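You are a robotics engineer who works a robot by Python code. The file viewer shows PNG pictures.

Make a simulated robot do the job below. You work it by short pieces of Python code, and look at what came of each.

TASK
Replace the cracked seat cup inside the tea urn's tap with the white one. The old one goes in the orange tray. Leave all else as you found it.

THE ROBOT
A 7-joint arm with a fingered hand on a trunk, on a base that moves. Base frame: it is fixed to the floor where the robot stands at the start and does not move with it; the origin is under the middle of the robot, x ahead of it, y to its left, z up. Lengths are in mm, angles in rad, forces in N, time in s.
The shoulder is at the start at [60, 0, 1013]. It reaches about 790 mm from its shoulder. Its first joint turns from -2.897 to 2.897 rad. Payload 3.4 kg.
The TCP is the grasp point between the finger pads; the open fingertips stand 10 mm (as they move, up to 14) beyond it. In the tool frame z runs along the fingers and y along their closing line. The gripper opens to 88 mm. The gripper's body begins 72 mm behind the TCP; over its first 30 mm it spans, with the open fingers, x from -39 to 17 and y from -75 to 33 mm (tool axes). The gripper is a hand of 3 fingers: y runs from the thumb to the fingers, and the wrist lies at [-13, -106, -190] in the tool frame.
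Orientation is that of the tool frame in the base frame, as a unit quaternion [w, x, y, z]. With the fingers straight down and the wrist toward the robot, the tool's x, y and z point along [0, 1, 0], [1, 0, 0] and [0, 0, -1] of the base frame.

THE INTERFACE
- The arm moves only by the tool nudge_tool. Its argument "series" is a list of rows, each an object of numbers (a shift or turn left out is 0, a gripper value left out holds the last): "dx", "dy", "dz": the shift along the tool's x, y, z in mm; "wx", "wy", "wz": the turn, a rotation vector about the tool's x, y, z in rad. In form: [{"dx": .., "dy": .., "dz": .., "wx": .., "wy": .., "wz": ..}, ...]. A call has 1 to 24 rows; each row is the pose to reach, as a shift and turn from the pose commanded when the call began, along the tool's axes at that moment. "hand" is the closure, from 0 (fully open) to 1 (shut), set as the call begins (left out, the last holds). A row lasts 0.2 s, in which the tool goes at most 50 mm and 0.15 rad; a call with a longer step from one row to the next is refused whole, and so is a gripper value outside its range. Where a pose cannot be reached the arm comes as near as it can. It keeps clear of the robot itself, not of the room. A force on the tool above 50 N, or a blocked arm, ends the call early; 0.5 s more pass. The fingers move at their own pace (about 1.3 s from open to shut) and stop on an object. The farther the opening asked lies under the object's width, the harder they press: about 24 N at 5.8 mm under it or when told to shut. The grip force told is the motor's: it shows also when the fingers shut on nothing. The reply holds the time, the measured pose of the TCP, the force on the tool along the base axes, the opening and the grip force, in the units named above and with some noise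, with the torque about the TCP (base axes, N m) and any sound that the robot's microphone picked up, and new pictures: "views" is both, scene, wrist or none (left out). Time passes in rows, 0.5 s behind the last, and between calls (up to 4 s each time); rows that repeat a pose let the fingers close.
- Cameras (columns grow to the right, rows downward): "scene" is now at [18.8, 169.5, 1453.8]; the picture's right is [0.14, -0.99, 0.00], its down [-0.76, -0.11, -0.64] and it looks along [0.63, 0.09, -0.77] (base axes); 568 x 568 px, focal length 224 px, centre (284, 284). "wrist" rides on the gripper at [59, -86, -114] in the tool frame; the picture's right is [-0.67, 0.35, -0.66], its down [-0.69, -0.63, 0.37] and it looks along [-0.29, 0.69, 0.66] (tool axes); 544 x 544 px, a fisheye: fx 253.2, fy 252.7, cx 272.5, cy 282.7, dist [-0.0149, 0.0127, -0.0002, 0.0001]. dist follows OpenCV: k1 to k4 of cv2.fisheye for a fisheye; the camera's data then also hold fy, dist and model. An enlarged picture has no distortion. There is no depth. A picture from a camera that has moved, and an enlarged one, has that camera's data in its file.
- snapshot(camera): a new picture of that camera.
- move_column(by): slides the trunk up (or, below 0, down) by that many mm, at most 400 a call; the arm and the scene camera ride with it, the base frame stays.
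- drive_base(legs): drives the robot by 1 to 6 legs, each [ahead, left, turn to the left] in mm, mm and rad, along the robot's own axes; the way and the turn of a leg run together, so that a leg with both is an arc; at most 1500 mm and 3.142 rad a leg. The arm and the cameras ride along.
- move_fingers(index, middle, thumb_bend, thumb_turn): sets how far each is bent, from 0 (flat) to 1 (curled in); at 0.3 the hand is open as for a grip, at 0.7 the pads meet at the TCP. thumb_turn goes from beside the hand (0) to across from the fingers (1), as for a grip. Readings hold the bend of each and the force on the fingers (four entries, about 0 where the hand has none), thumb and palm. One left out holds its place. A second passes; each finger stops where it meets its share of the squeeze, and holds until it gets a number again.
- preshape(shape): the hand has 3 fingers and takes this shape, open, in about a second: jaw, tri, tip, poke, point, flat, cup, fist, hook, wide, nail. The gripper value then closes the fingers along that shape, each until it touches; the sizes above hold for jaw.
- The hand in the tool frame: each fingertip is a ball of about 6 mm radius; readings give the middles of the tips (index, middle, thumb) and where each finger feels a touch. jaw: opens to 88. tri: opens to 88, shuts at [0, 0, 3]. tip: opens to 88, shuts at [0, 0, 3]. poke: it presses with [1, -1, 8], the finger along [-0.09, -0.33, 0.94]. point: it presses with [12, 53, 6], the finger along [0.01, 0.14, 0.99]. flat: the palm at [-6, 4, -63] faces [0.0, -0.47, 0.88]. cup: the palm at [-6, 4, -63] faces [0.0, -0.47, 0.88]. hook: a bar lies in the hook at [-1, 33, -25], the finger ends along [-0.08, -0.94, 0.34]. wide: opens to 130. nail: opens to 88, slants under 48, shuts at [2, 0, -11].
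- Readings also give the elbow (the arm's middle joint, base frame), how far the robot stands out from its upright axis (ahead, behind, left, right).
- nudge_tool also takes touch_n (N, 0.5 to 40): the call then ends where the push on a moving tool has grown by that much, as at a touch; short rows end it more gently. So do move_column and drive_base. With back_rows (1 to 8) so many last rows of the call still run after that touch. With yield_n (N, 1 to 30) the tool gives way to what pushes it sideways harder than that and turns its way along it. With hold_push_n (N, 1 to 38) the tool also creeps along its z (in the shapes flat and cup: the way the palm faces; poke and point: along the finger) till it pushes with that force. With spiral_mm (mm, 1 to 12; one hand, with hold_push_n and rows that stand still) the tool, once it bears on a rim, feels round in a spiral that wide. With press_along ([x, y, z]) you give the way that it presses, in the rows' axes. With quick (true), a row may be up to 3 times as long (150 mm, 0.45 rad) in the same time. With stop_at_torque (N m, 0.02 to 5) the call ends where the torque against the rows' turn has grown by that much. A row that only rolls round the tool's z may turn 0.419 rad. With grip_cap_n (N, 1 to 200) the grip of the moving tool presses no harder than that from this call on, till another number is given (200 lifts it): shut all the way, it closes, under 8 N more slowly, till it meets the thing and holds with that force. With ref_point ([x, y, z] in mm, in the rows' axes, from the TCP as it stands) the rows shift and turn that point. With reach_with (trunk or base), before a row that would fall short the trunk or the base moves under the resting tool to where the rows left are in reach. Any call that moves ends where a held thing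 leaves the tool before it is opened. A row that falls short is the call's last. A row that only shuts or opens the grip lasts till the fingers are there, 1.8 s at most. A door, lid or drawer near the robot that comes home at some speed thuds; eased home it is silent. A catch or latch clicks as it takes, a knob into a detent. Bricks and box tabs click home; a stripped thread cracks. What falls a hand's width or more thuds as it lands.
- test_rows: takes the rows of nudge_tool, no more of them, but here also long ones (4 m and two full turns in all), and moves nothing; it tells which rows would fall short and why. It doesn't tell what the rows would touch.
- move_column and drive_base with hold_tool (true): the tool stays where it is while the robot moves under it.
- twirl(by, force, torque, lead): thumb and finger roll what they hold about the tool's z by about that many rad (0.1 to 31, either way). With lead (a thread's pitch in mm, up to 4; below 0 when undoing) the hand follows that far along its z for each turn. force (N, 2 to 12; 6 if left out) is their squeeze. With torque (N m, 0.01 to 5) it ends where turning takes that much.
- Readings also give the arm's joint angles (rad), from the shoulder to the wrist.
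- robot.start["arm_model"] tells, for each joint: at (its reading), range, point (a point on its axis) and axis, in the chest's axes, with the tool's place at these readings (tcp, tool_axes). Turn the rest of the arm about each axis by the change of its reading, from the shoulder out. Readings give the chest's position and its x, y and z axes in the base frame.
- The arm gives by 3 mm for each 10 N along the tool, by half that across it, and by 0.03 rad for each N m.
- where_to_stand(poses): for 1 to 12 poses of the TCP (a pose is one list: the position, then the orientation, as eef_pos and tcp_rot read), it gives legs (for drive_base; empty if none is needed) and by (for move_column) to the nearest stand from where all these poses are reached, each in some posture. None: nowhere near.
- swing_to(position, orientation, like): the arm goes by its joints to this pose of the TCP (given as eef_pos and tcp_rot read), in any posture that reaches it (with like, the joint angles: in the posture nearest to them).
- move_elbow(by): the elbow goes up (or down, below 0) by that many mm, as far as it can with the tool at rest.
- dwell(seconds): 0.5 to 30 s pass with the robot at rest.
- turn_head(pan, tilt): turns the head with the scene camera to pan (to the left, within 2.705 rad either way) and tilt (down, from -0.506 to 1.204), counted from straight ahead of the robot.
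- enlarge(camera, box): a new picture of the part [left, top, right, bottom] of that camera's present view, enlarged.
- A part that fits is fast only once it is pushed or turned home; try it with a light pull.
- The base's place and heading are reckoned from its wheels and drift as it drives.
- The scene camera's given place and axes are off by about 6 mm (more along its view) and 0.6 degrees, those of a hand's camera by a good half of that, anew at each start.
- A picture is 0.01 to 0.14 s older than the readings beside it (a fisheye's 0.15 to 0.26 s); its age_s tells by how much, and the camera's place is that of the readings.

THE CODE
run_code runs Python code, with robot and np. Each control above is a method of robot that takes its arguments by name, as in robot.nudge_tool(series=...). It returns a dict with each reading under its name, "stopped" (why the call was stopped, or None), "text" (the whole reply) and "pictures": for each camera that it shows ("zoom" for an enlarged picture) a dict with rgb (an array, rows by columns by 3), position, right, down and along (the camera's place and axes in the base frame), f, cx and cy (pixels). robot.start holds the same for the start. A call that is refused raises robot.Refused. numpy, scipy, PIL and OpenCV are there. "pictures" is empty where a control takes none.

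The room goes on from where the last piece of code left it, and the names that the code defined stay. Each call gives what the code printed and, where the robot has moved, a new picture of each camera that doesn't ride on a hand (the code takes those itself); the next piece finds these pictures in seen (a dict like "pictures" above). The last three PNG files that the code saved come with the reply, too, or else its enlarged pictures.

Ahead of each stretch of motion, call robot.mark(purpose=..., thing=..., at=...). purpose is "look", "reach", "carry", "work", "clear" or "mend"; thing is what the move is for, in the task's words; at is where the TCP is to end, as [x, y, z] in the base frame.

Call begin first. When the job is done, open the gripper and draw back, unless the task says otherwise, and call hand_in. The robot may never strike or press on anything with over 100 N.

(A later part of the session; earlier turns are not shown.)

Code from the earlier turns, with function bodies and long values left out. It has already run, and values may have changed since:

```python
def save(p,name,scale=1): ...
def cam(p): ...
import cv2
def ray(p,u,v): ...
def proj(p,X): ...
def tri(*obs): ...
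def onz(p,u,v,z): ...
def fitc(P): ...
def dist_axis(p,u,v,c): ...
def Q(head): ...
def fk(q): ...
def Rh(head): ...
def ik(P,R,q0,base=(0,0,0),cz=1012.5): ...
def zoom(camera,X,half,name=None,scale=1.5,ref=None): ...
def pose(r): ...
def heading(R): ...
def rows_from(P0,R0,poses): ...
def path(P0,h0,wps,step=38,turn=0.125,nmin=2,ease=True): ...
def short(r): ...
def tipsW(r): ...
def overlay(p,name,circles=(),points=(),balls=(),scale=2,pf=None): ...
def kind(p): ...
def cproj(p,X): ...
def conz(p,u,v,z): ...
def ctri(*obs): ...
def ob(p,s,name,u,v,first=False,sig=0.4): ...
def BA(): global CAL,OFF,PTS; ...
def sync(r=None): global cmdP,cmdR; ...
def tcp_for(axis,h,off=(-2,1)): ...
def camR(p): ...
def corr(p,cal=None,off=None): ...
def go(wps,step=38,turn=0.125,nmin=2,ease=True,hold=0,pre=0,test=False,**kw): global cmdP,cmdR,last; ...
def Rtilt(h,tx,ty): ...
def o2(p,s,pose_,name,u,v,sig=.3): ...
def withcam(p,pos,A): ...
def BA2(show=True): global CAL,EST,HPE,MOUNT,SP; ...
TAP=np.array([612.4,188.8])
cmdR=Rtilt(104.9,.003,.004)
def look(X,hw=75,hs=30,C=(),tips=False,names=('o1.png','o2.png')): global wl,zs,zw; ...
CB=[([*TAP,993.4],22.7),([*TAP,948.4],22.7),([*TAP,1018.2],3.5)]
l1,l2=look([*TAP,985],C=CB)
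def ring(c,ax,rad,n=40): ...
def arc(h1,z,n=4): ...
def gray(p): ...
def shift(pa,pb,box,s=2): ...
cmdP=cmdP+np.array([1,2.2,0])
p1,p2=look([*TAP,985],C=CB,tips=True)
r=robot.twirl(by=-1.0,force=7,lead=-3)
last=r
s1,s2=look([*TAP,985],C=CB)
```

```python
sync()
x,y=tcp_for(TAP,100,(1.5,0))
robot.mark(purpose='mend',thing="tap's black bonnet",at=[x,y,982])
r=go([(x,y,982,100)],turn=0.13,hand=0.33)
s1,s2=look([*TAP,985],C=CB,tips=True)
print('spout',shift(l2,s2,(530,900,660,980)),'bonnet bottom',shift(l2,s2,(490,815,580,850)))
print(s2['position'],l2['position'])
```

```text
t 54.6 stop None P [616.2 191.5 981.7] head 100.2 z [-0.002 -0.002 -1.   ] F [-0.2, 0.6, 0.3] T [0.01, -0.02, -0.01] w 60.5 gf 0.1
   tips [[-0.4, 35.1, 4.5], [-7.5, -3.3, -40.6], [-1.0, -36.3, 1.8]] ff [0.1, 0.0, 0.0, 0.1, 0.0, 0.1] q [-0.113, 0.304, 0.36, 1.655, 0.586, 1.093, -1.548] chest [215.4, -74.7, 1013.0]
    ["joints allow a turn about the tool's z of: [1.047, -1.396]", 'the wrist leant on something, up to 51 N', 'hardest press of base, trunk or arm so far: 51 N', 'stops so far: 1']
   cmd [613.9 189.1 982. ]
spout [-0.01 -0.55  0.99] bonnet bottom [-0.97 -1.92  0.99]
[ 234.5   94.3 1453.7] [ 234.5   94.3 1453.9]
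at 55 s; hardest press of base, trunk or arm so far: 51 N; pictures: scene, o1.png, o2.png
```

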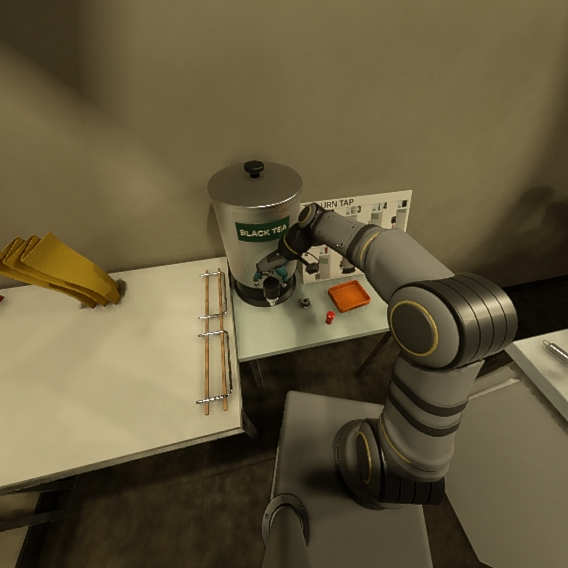

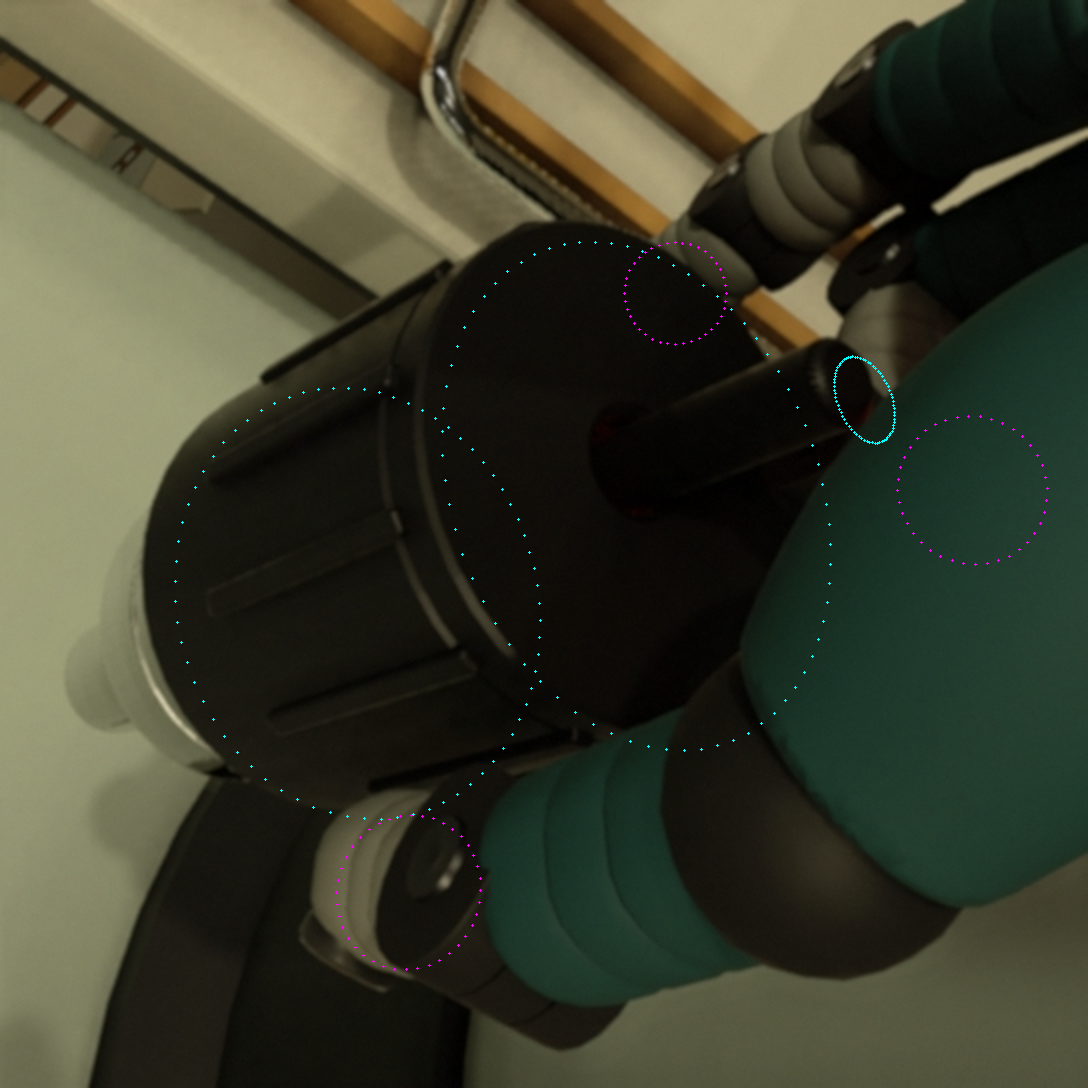

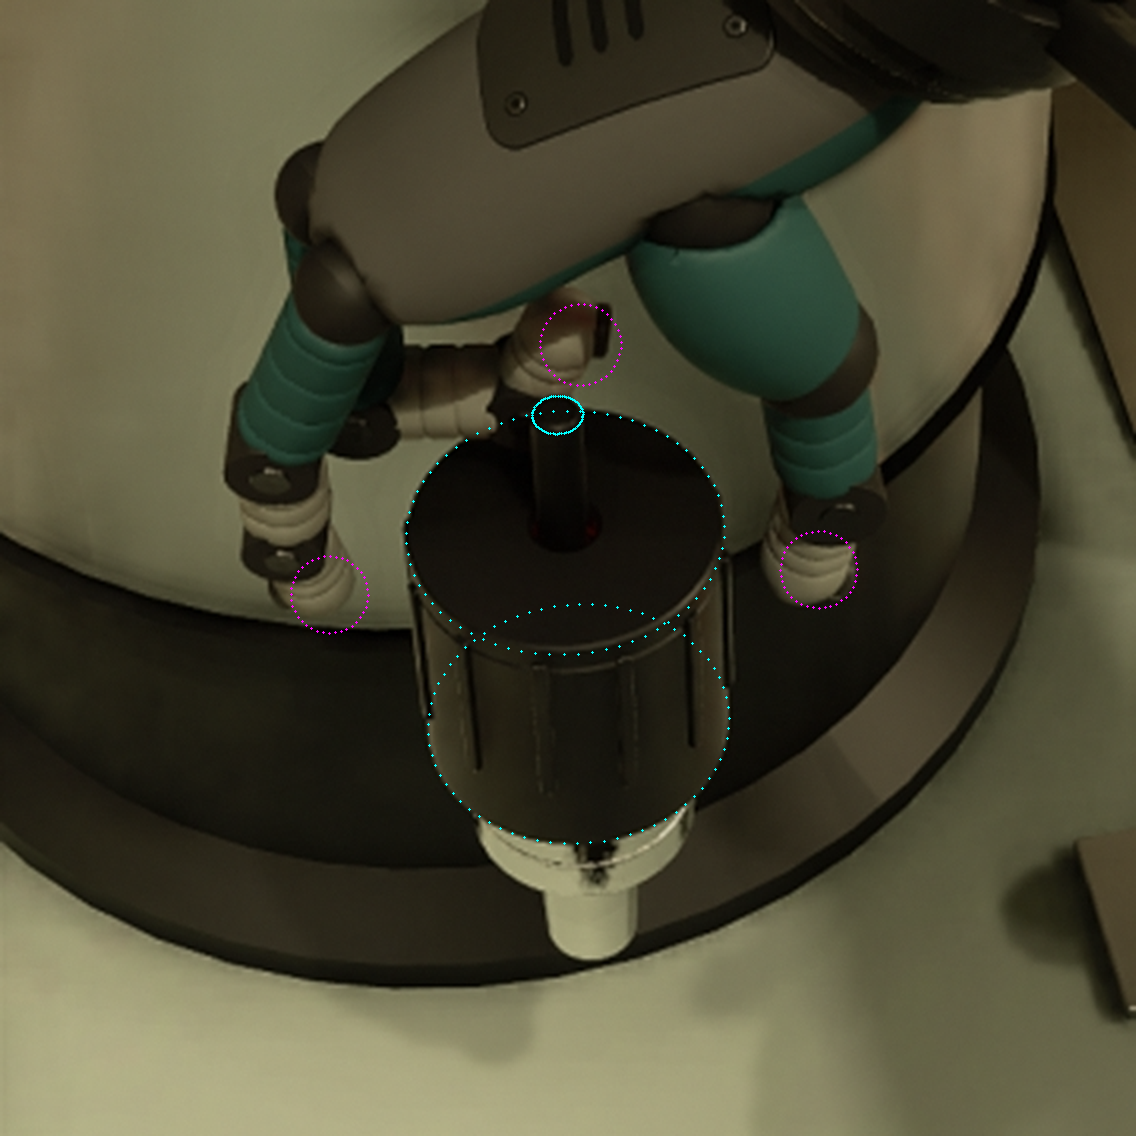

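```python
cmdP=cmdP+np.array([2,2.3,0])
OFFB=(1.8,0)
for h1 in (60,45,30,15,0,-20):
    ps=path(cmdP,heading(cmdR),arc(h1,982),38,0.135)
    print(h1,len(ps),robot.test_rows(series=rows_from(cmdP,cmdR,ps))['text'].replace('\n',' | '))
q=np.array(last['joint angles'])
for h in range(100,-30,-15):
    q,e,pts=ik([*TAP,982],Rh(np.radians(h)),q,(215.3,-74.6,0)); print(h,np.round(q,2),round(e,1),np.round(pts[3]),np.round(pts[5]))
```

```text
60 7 every row is in reach | fingertips at the last pose, as now bent (base frame): [[632.0, 218.0, 978.0], [620.0, 181.0, 1022.0], [596.0, 157.0, 980.0]]
45 9 every row is in reach | fingertips at the last pose, as now bent (base frame): [[639.0, 212.0, 978.0], [618.0, 180.0, 1022.0], [589.0, 162.0, 980.0]]
30 11 every row is in reach | fingertips at the last pose, as now bent (base frame): [[644.0, 205.0, 978.0], [615.0, 179.0, 1022.0], [582.0, 169.0, 980.0]]
15 13 every row is in reach | fingertips at the last pose, as now bent (base frame): [[647.0, 196.0, 978.0], [612.0, 179.0, 1022.0], [578.0, 178.0, 980.0]]
0 15 every row is in reach | fingertips at the last pose, as now bent (base frame): [[648.0, 187.0, 978.0], [610.0, 179.0, 1022.0], [577.0, 187.0, 980.0]]
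-20 18 every row is in reach | fingertips at the last pose, as now bent (base frame): [[645.0, 175.0, 978.0], [607.0, 181.0, 1022.0], [578.0, 199.0, 980.0]]
100 [-0.1   0.28  0.36  1.69  0.6   1.08 -1.56] 0.0 [ 376.  -52. 1255.] [ 643.   87. 1172.]
85 [-0.12  0.17  0.34  1.82  0.63  0.91 -1.37] 0.0 [ 350.  -54. 1264.] [ 616.   82. 1172.]
70 [-0.15  0.08  0.34  1.92  0.61  0.73 -1.12] 0.0 [ 327.  -56. 1270.] [ 588.   85. 1172.]
55 [-0.18  0.01  0.36  2.    0.46  0.58 -0.74] 0.0 [ 308.  -57. 1273.] [ 562.   95. 1172.]
40 [-0.18 -0.03  0.43  2.04  0.14  0.49 -0.19] 0.0 [ 296.  -57. 1274.] [ 539.  111. 1172.]
25 [-0.18 -0.03  0.51  2.04 -0.29  0.52  0.47] 0.0 [ 293.  -55. 1274.] [ 522.  133. 1172.]
10 [-0.23  0.    0.55  2.01 -0.59  0.67  0.99] 0.0 [ 301.  -51. 1273.] [ 510.  158. 1172.]
-5 [-0.3   0.08  0.56  1.94 -0.75  0.87  1.36] 0.0 [ 317.  -43. 1270.] [ 506.  185. 1172.]
-20 [-0.38  0.17  0.56  1.84 -0.81  1.1   1.64] 0.0 [ 337.  -31. 1264.] [ 508.  213. 1172.]
at 55 s; hardest press of base, trunk or arm so far: 51 N; pictures: scene
```

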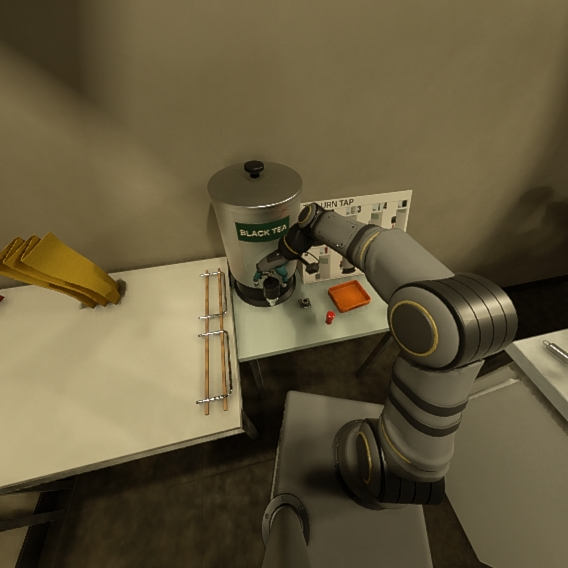

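```python
def arc(h1,z,n=8):
    h0=heading(cmdR); z0=cmdP[2]
    return [(*tcp_for(TAP,h0+(h1-h0)*t,OFFB),z0+(z-z0)*t,h0+(h1-h0)*t) for t in np.linspace(0,1,n+1)[1:]]
_go=go
def go(wps,**kw):
    global cmdR
    r=_go(wps,**kw)
    if not kw.get('test') and r['stopped']: cmdR=Rh(np.radians(heading(pose(r)[1])))
    return r
robot.mark(purpose='work',thing="tap's black bonnet",at=[*tcp_for(TAP,-8,OFFB),982])
r=go(arc(-8,982),turn=0.13,hand=0.38,touch_n=6)
s1,s2=look([*TAP,985],C=CB,tips=True)
```

```text
t 58.6 stop None P [613.3 188.  981.6] head -8.2 z [ 0.004 -0.005 -1.   ] F [-0.4, -1.4, -0.4] T [0.03, 0.01, 0.03] w 55.8 gf 0.1
   tips [[0.3, 32.9, 3.6], [-7.5, -3.3, -40.6], [0.0, -33.7, 3.3]] ff [0.1, 0.0, 0.1, 0.1, 0.0, 0.0] q [-0.358, 0.096, 0.52, 1.916, -0.764, 0.918, 1.419] chest [215.3, -74.6, 1013.0]
    ["joints allow a turn about the tool's z of: [1.745, -0.524]", 'hardest press of base, trunk or arm so far: 51 N', 'stops so far: 1']
   cmd [612.1 187.  982. ]
at 59 s; hardest press of base, trunk or arm so far: 51 N; pictures: scene, o1.png, o2.png
```

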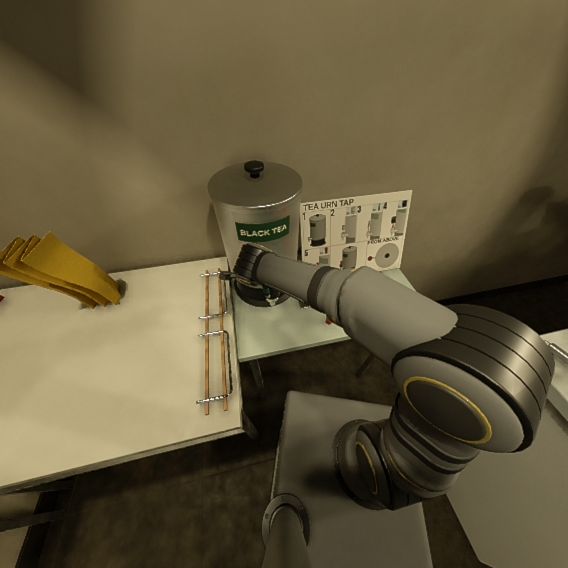

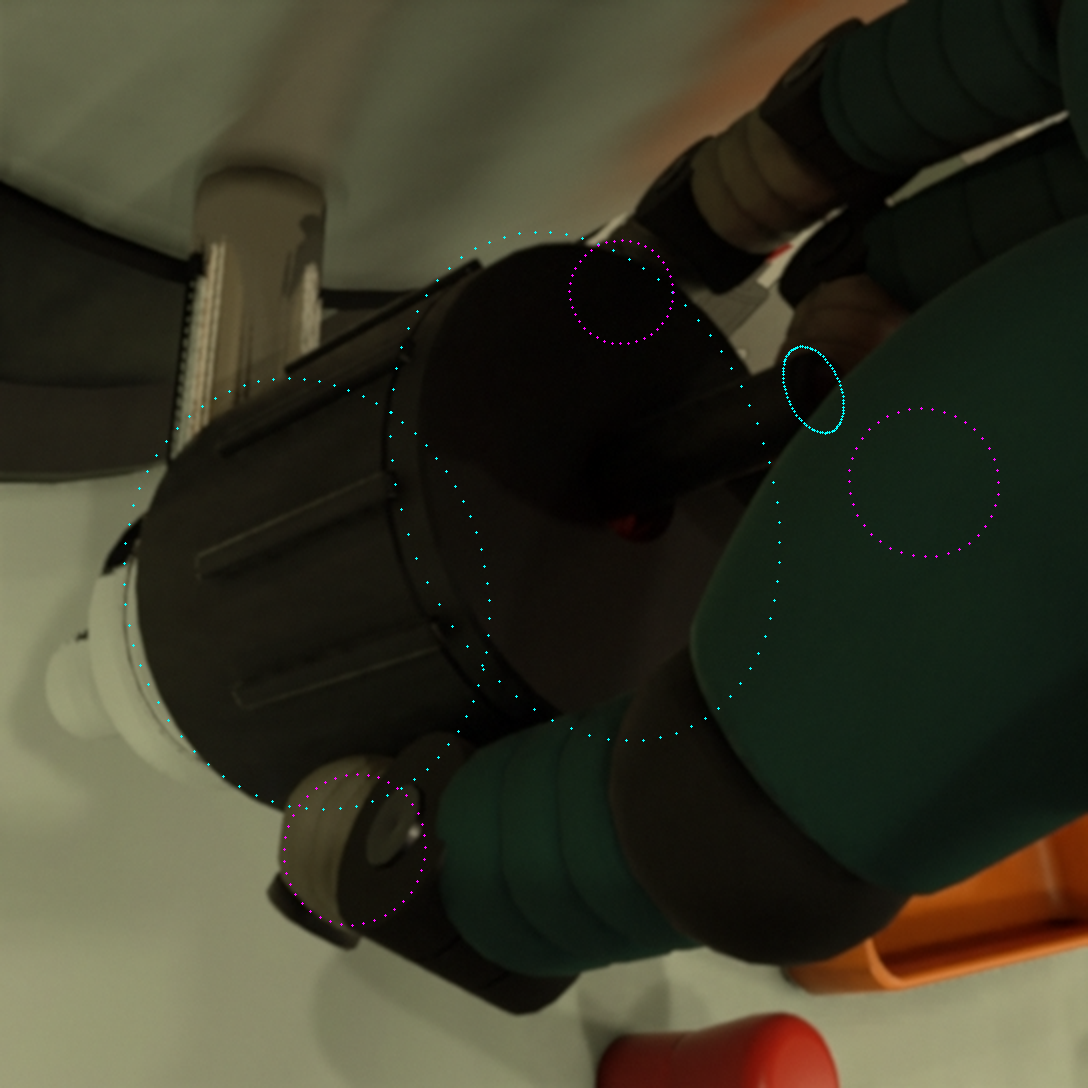

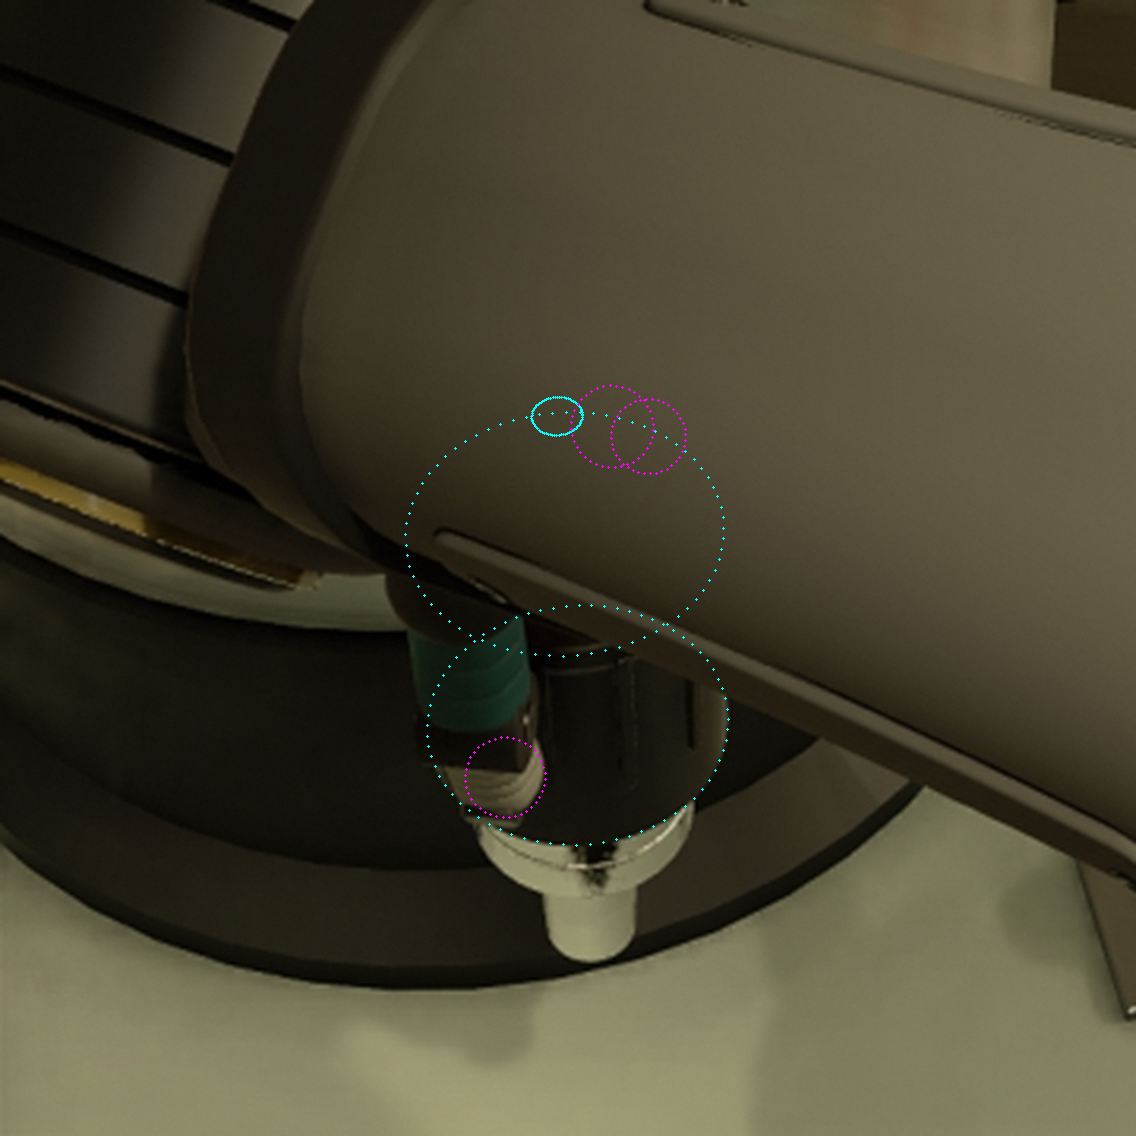

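```python
def rise(p):
    a=shift(l2,p,(530,900,660,980)); b=shift(l2,p,(640,400,700,470)); c=shift(l2,p,(490,640,690,790))
    print('spout',a,'top edge',b,'ribs',c,'rise mm ~',round(-(c[1]-a[1])*595/2121/0.64,2))
robot.mark(purpose='work',thing="tap's black bonnet",at=[*tcp_for(TAP,112,OFFB),984.5])
r=go(arc(112,984.5),pre=3,turn=0.13,hand=1.0,grip_cap_n=12,stop_at_torque=0.4,hold=2)
s1,s2=look([*TAP,985],C=CB); rise(s2)
```

```text
t 64.4 stop None P [614.4 190.2 983.4] head 112.1 z [-0.002 -0.    -1.   ] F [-3.7, -0.1, -3.9] T [0.05, 0.0, -0.04] w 38.3 gf 12.4
   tips [[1.3, 24.7, 3.0], [-8.2, -2.1, -50.4], [1.6, -27.5, 1.5]] ff [11.0, 0.0, 0.1, 0.0, 10.9, 0.1] q [-0.133, 0.375, 0.353, 1.557, 0.555, 1.234, -1.688] chest [215.4, -74.5, 1012.9]
    ['mean force: [-3.86, -0.44, -4.18]', 'touch: [[1.5, 21.3, 3.4], -, [2.9, -23.3, 1.9]]', "joints allow a turn about the tool's z of: [1.222, -1.222]", 'hardest press of base, trunk or arm so far: 51 N', 'stops so far: 1']
   cmd [614.1 189.5 984.5]
spout [-0.51  0.27  0.99] top edge [ 0.09 -3.12  0.99] ribs [ 9.4  -5.21  0.57] rise mm ~ 2.4
at 64 s; hardest press of base, trunk or arm so far: 51 N; pictures: scene, o1.png, o2.png
```

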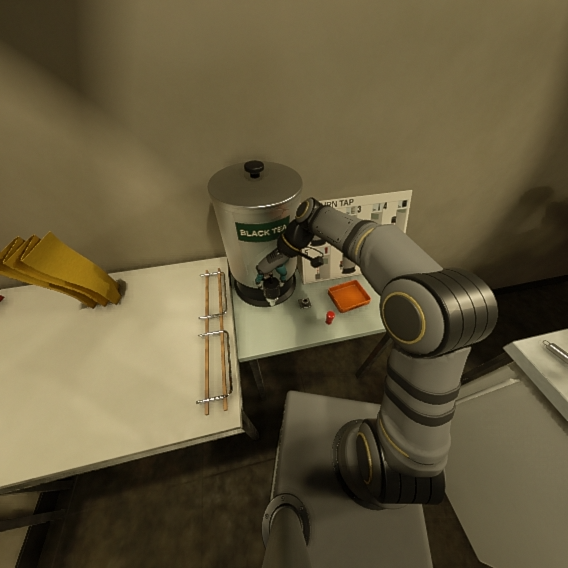

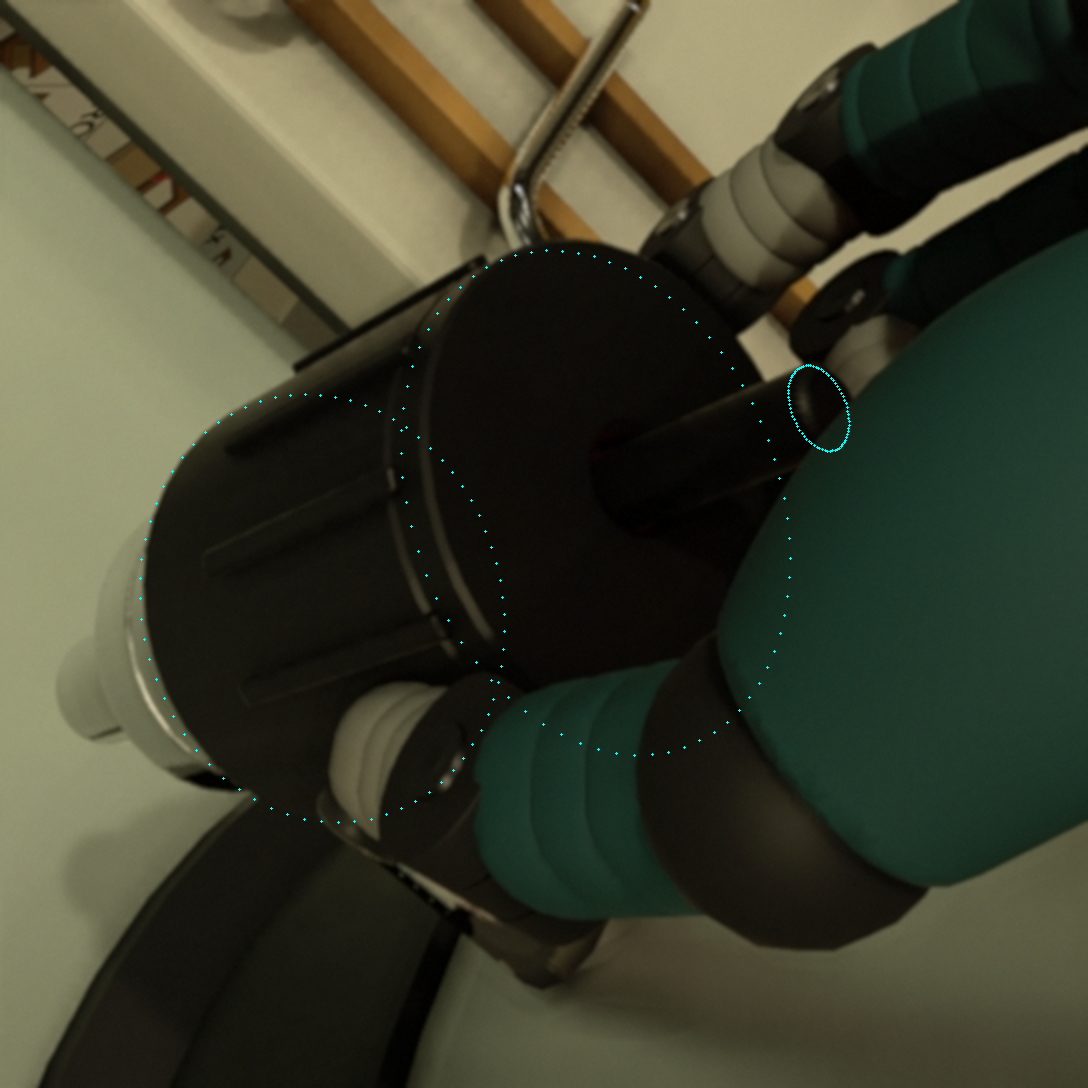

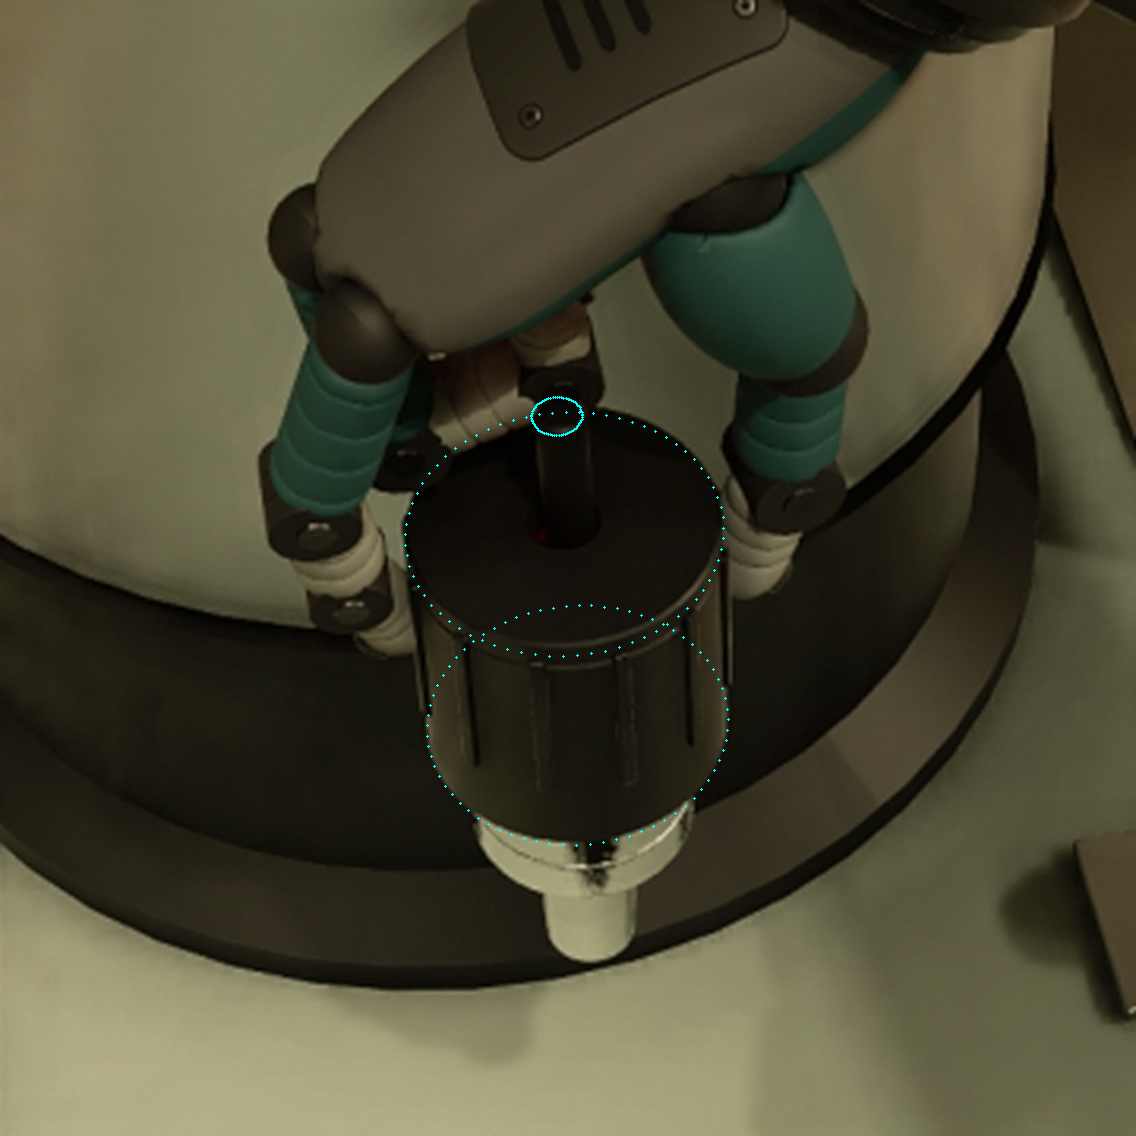

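```python
cmdP=cmdP+np.array([0.7,0.6,0]); zg=983.; TURNED=220
def unscrew(zg):
    global TURNED
    robot.mark(purpose='work',thing="tap's black bonnet",at=[*tcp_for(TAP,112,OFFB),zg+2.5])
    r=go(arc(-8,zg),pre=2,turn=0.135,hand=0.38)
    if r['stopped']: return r
    r=go(arc(112,zg+2.5),pre=3,turn=0.135,hand=1.0,grip_cap_n=12,stop_at_torque=0.4,hold=2); TURNED+=120
    return r
for i in range(2):
    r=unscrew(zg); zg+=1
    s1,s2=look([*TAP,985],C=CB); rise(s2)
    if r['stopped'] or r['mean force'][2]>-1.8: break
print(TURNED)
```

```text
t 70.7 stop None P [610.4 187.1 982.1] head -8.0 z [-0.002 -0.001 -1.   ] F [0.4, -0.7, 0.6] T [0.0, -0.07, -0.03] w 54.8 gf 0.0
   tips [[-0.4, 33.0, 2.5], [-8.5, -2.8, -40.3], [0.0, -33.7, 3.1]] ff [0.1, 0.0, 0.0, 0.1, 0.0, 0.0] q [-0.349, 0.086, 0.527, 1.922, -0.754, 0.916, 1.41] chest [215.3, -74.6, 1013.0]
    ["joints allow a turn about the tool's z of: [1.745, -0.524]", 'hardest press of base, trunk or arm so far: 51 N', 'stops so far: 1']
   cmd [612.1 187.  983. ]
t 76.2 stop None P [615.8 188.6 984.9] head 111.9 z [ 0.002 -0.002 -1.   ] F [-0.4, 0.1, -2.7] T [0.0, 0.02, 0.0] w 37.7 gf 12.0
   tips [[0.4, 23.8, 3.3], [-7.8, -2.1, -49.0], [0.3, -25.6, 2.0]] ff [12.2, 0.0, 0.1, 0.0, 11.4, 0.1] q [-0.134, 0.365, 0.346, 1.564, 0.557, 1.232, -1.686] chest [215.7, -74.5, 1013.0]
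    ['mean force: [-0.62, 0.45, -2.57]', 'touch: [[1.5, 21.3, 3.0], -, [-0.1, -21.8, 1.6]]', "joints allow a turn about the tool's z of: [1.222, -1.222]", 'hardest press of base, trunk or arm so far: 51 N', 'stops so far: 1']
   cmd [614.1 189.5 985.5]
spout [-0.73 -0.16  1.  ] top edge [-1.88 -7.    0.99] ribs [10.84 -7.91  0.57] rise mm ~ 3.4
t 81.7 stop None P [611.7 187.7 985.1] head -8.3 z [ 0.003 -0.003 -1.   ] F [-0.2, -0.1, 0.3] T [-0.04, 0.01, -0.02] w 55.3 gf 0.0
   tips [[0.3, 33.5, 2.4], [-8.4, -2.2, -40.3], [0.5, -34.1, 2.8]] ff [0.0, 0.0, 0.1, 0.0, 0.1, 0.1] q [-0.353, 0.084, 0.525, 1.92, -0.759, 0.922, 1.415] chest [215.3, -74.5, 1013.0]
    ["joints allow a turn about the tool's z of: [1.745, -0.524]", 'hardest press of base, trunk or arm so far: 51 N', 'stops so far: 1']
   cmd [612.1 187.  984. ]
t 87.2 stop None P [614.2 189.8 984.8] head 111.8 z [ 0.003 -0.004 -1.   ] F [0.3, 0.8, -2.2] T [0.03, 0.0, -0.03] w 37.0 gf 11.4
   tips [[-0.9, 24.4, 2.4], [-8.1, -2.7, -49.1], [0.8, -26.0, 3.0]] ff [12.0, 0.1, 0.0, 0.0, 11.3, 0.0] q [-0.147, 0.365, 0.335, 1.559, 0.557, 1.237, -1.682] chest [215.6, -74.5, 1013.0]
    ['mean force: [-1.0, 0.74, -2.19]', 'touch: [[-0.1, 21.1, 2.9], -, [-0.7, -22.4, 3.2]]', "joints allow a turn about the tool's z of: [1.222, -1.222]", 'hardest press of base, trunk or arm so far: 51 N', 'stops so far: 1']
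   cmd [614.1 189.5 986.5]
spout [-0.67 -0.27  0.99] top edge [ 0.01 -8.05  0.99] ribs [ 10.37 -10.01   0.57] rise mm ~ 4.27
460
at 87 s; hardest press of base, trunk or arm so far: 51 N; pictures: scene, o1.png, o2.png
```

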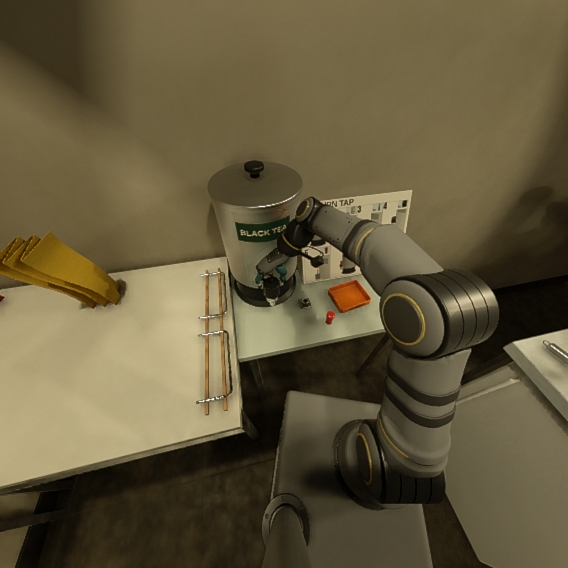

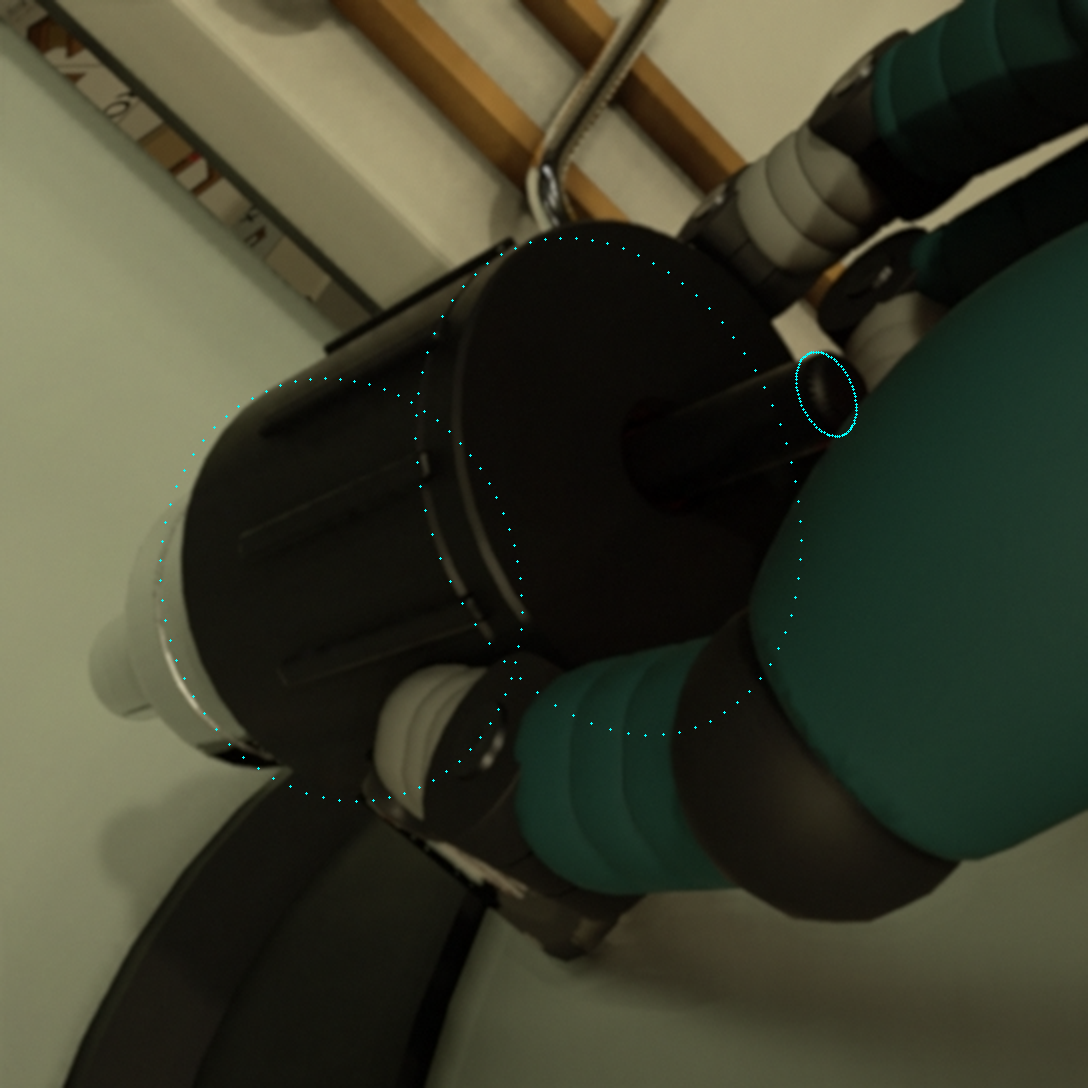

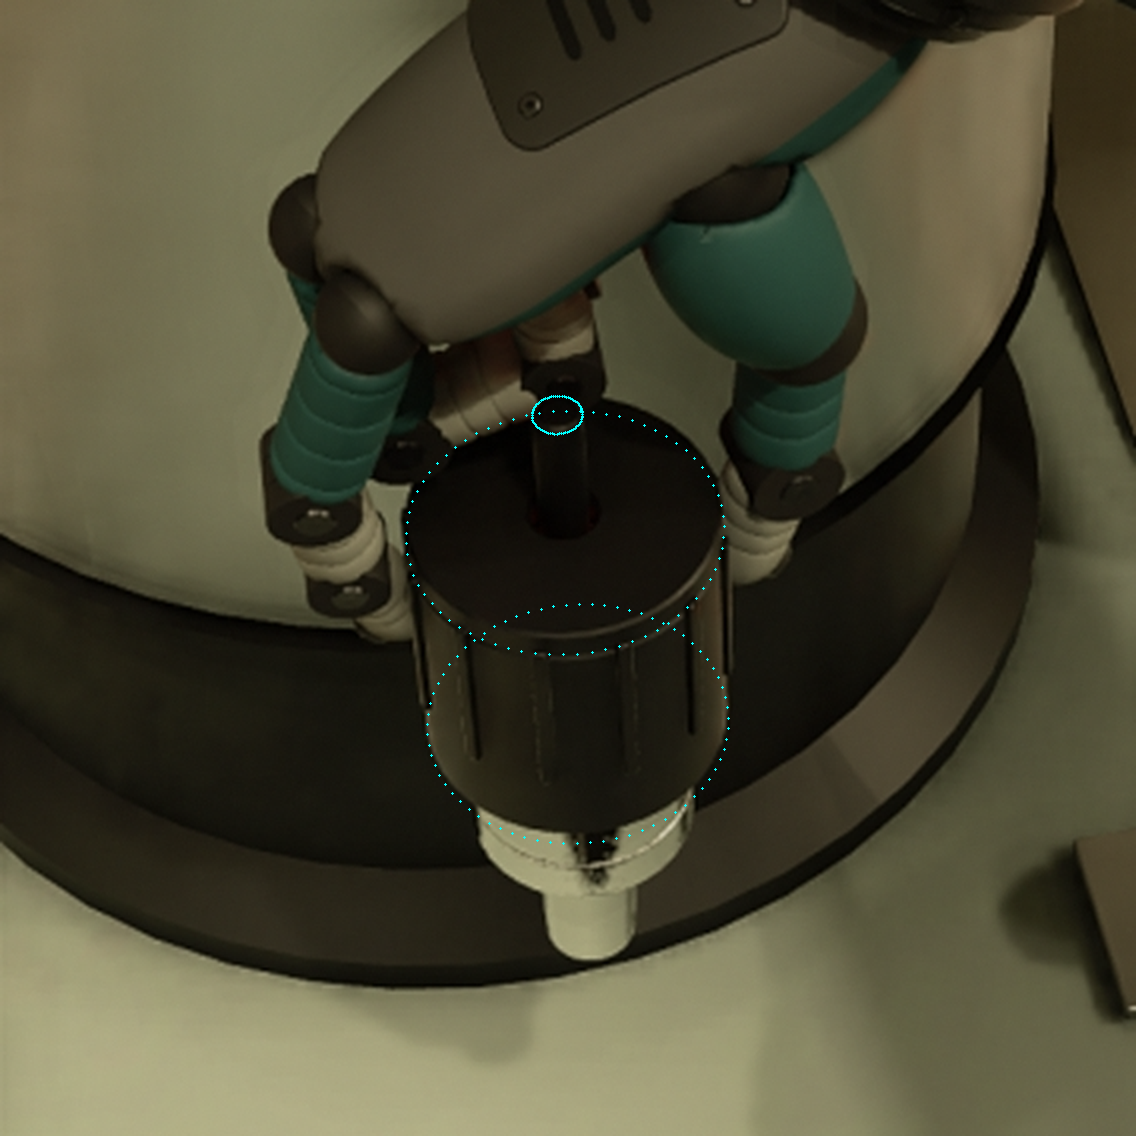

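```python
def short(r):
    P,R=pose(r); print('t',r['time'],'stop',r['stopped'],'P',P,'head %.1f'%heading(R),'z',np.round(R[:,2],3),'F',r['contact_force'],'T',r['wrist_torque'],'w',r['grip_width'],'gf',r['gripper_force'])
    print('   tips',r['fingertips'],'ff',r['finger forces'])
    extra=[l for l in r['text'].split('\n') if l.split(':')[0] not in ('time','eef_pos','tcp_rot','contact_force','wrist_torque','grip_width','gripper_force','shape','bend','finger forces','fingertips','joint angles','elbow','trunk travel left (down, up)','robot x, y, heading','stands out','chest position','chest axes','head pan, tilt','stops so far',"joints allow a turn about the tool's z of") and l!='hardest press of base, trunk or arm so far: 51 N']
    if extra: print('   ',extra)
def unscrew(zg,up=3.2):
    global TURNED
    robot.mark(purpose='work',thing="tap's black bonnet",at=[*tcp_for(TAP,112,OFFB),zg+up])
    r=go(arc(-8,zg),pre=2,turn=0.135,hand=0.38)
    if r['stopped']: return r
    r=go(arc(112,zg+up),pre=3,turn=0.135,hand=1.0,grip_cap_n=12,stop_at_torque=0.4,hold=2); TURNED+=120
    return r
for i in range(3):
    r=unscrew(zg); zg+=1
    s1,s2=look([*TAP,985],C=CB); rise(s2)
    if r['stopped'] or r['mean force'][2]>-1.8 or 'heard' in r['text']: break
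print(TURNED)
```

```text
t 92.6 stop None P [611.8 187.7 984.5] head -7.9 z [-0.    -0.003 -1.   ] F [0.8, 0.0, -1.1] T [0.0, 0.01, 0.01] w 55.6 gf 0.1
   tips [[-0.2, 32.6, 3.2], [-8.2, -3.2, -40.5], [0.2, -33.9, 3.5]] ff [0.0, 0.0, 0.0, 0.1, 0.0, 0.1]
   cmd [612.1 187.  985. ]
t 98.0 stop None P [615.2 189.8 985.7] head 111.9 z [ 0.    -0.002 -1.   ] F [-0.6, 1.9, -3.0] T [0.02, 0.04, -0.05] w 37.1 gf 12.1
   tips [[-1.4, 24.1, 3.5], [-8.0, -1.7, -49.4], [2.3, -25.6, 1.7]] ff [11.5, 0.0, 0.0, 0.0, 10.3, 0.1]
    ['mean force: [-0.7, 1.44, -4.08]', 'touch: [[-1.1, 20.9, 3.4], -, [2.2, -21.7, 1.6]]']
   cmd [614.1 189.5 988.2]
spout [-0.32 -0.23  1.  ] top edge [ -0.74 -11.15   0.99] ribs [  8.38 -11.91   0.66] rise mm ~ 5.12
t 104.2 stop None P [612.  185.4 987.7] head -7.9 z [ 0.001 -0.002 -1.   ] F [0.1, -0.6, -0.1] T [-0.03, 0.0, -0.03] w 55.2 gf 0.1
   tips [[0.7, 32.8, 2.2], [-8.3, -3.2, -40.9], [0.5, -35.3, 2.6]] ff [0.0, 0.1, 0.0, 0.1, 0.0, 0.0]
   cmd [612.1 187.  986. ]
t 109.8 stop None P [614.1 189.5 987. ] head 112.0 z [-0.004 -0.001 -1.   ] F [-0.3, 1.2, -4.3] T [-0.01, 0.01, -0.04] w 37.5 gf 12.2
   tips [[0.5, 23.9, 2.8], [-8.3, -2.0, -48.4], [0.9, -25.9, 2.6]] ff [12.0, 0.0, 0.0, 0.0, 10.9, 0.0]
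    ['mean force: [-0.48, 1.58, -3.79]', 'touch: [[1.1, 20.6, 2.9], -, [0.6, -21.7, 2.8]]']
   cmd [614.1 189.5 989.2]
spout [-0.33 -0.26  0.99] top edge [ -0.32 -12.8    0.99] ribs [ 10.92 -14.65   0.57] rise mm ~ 6.31
t 116.1 stop None P [612.1 186.4 986.9] head -8.0 z [ 0.001 -0.004 -1.   ] F [-0.1, -0.6, -0.8] T [-0.02, 0.0, 0.02] w 55.1 gf 0.2
   tips [[0.2, 32.5, 3.0], [-7.7, -3.2, -40.0], [-0.4, -34.8, 2.9]] ff [0.0, 0.1, 0.0, 0.0, 0.0, 0.0]
   cmd [612.1 187.  987. ]
t 121.6 stop None P [613.9 189.4 988.6] head 111.8 z [ 0.002  0.    -1.   ] F [-0.7, 0.1, -4.3] T [0.03, 0.04, -0.05] w 37.6 gf 12.2
   tips [[0.0, 24.7, 3.3], [-7.1, -1.9, -48.5], [0.6, -27.2, 1.7]] ff [11.8, 0.0, 0.0, 0.1, 11.4, 0.1]
    ['mean force: [-1.41, 0.16, -4.36]', 'touch: [[1.2, 21.3, 3.1], -, [-0.7, -22.4, 1.8]]']
   cmd [614.1 189.5 990.2]
spout [-0.46 -0.43  0.99] top edge [ -1.25 -15.81   0.99] ribs [ 10.7  -17.22   0.56] rise mm ~ 7.36
820
at 122 s; hardest press of base, trunk or arm so far: 51 N; pictures: scene, o1.png, o2.png
```

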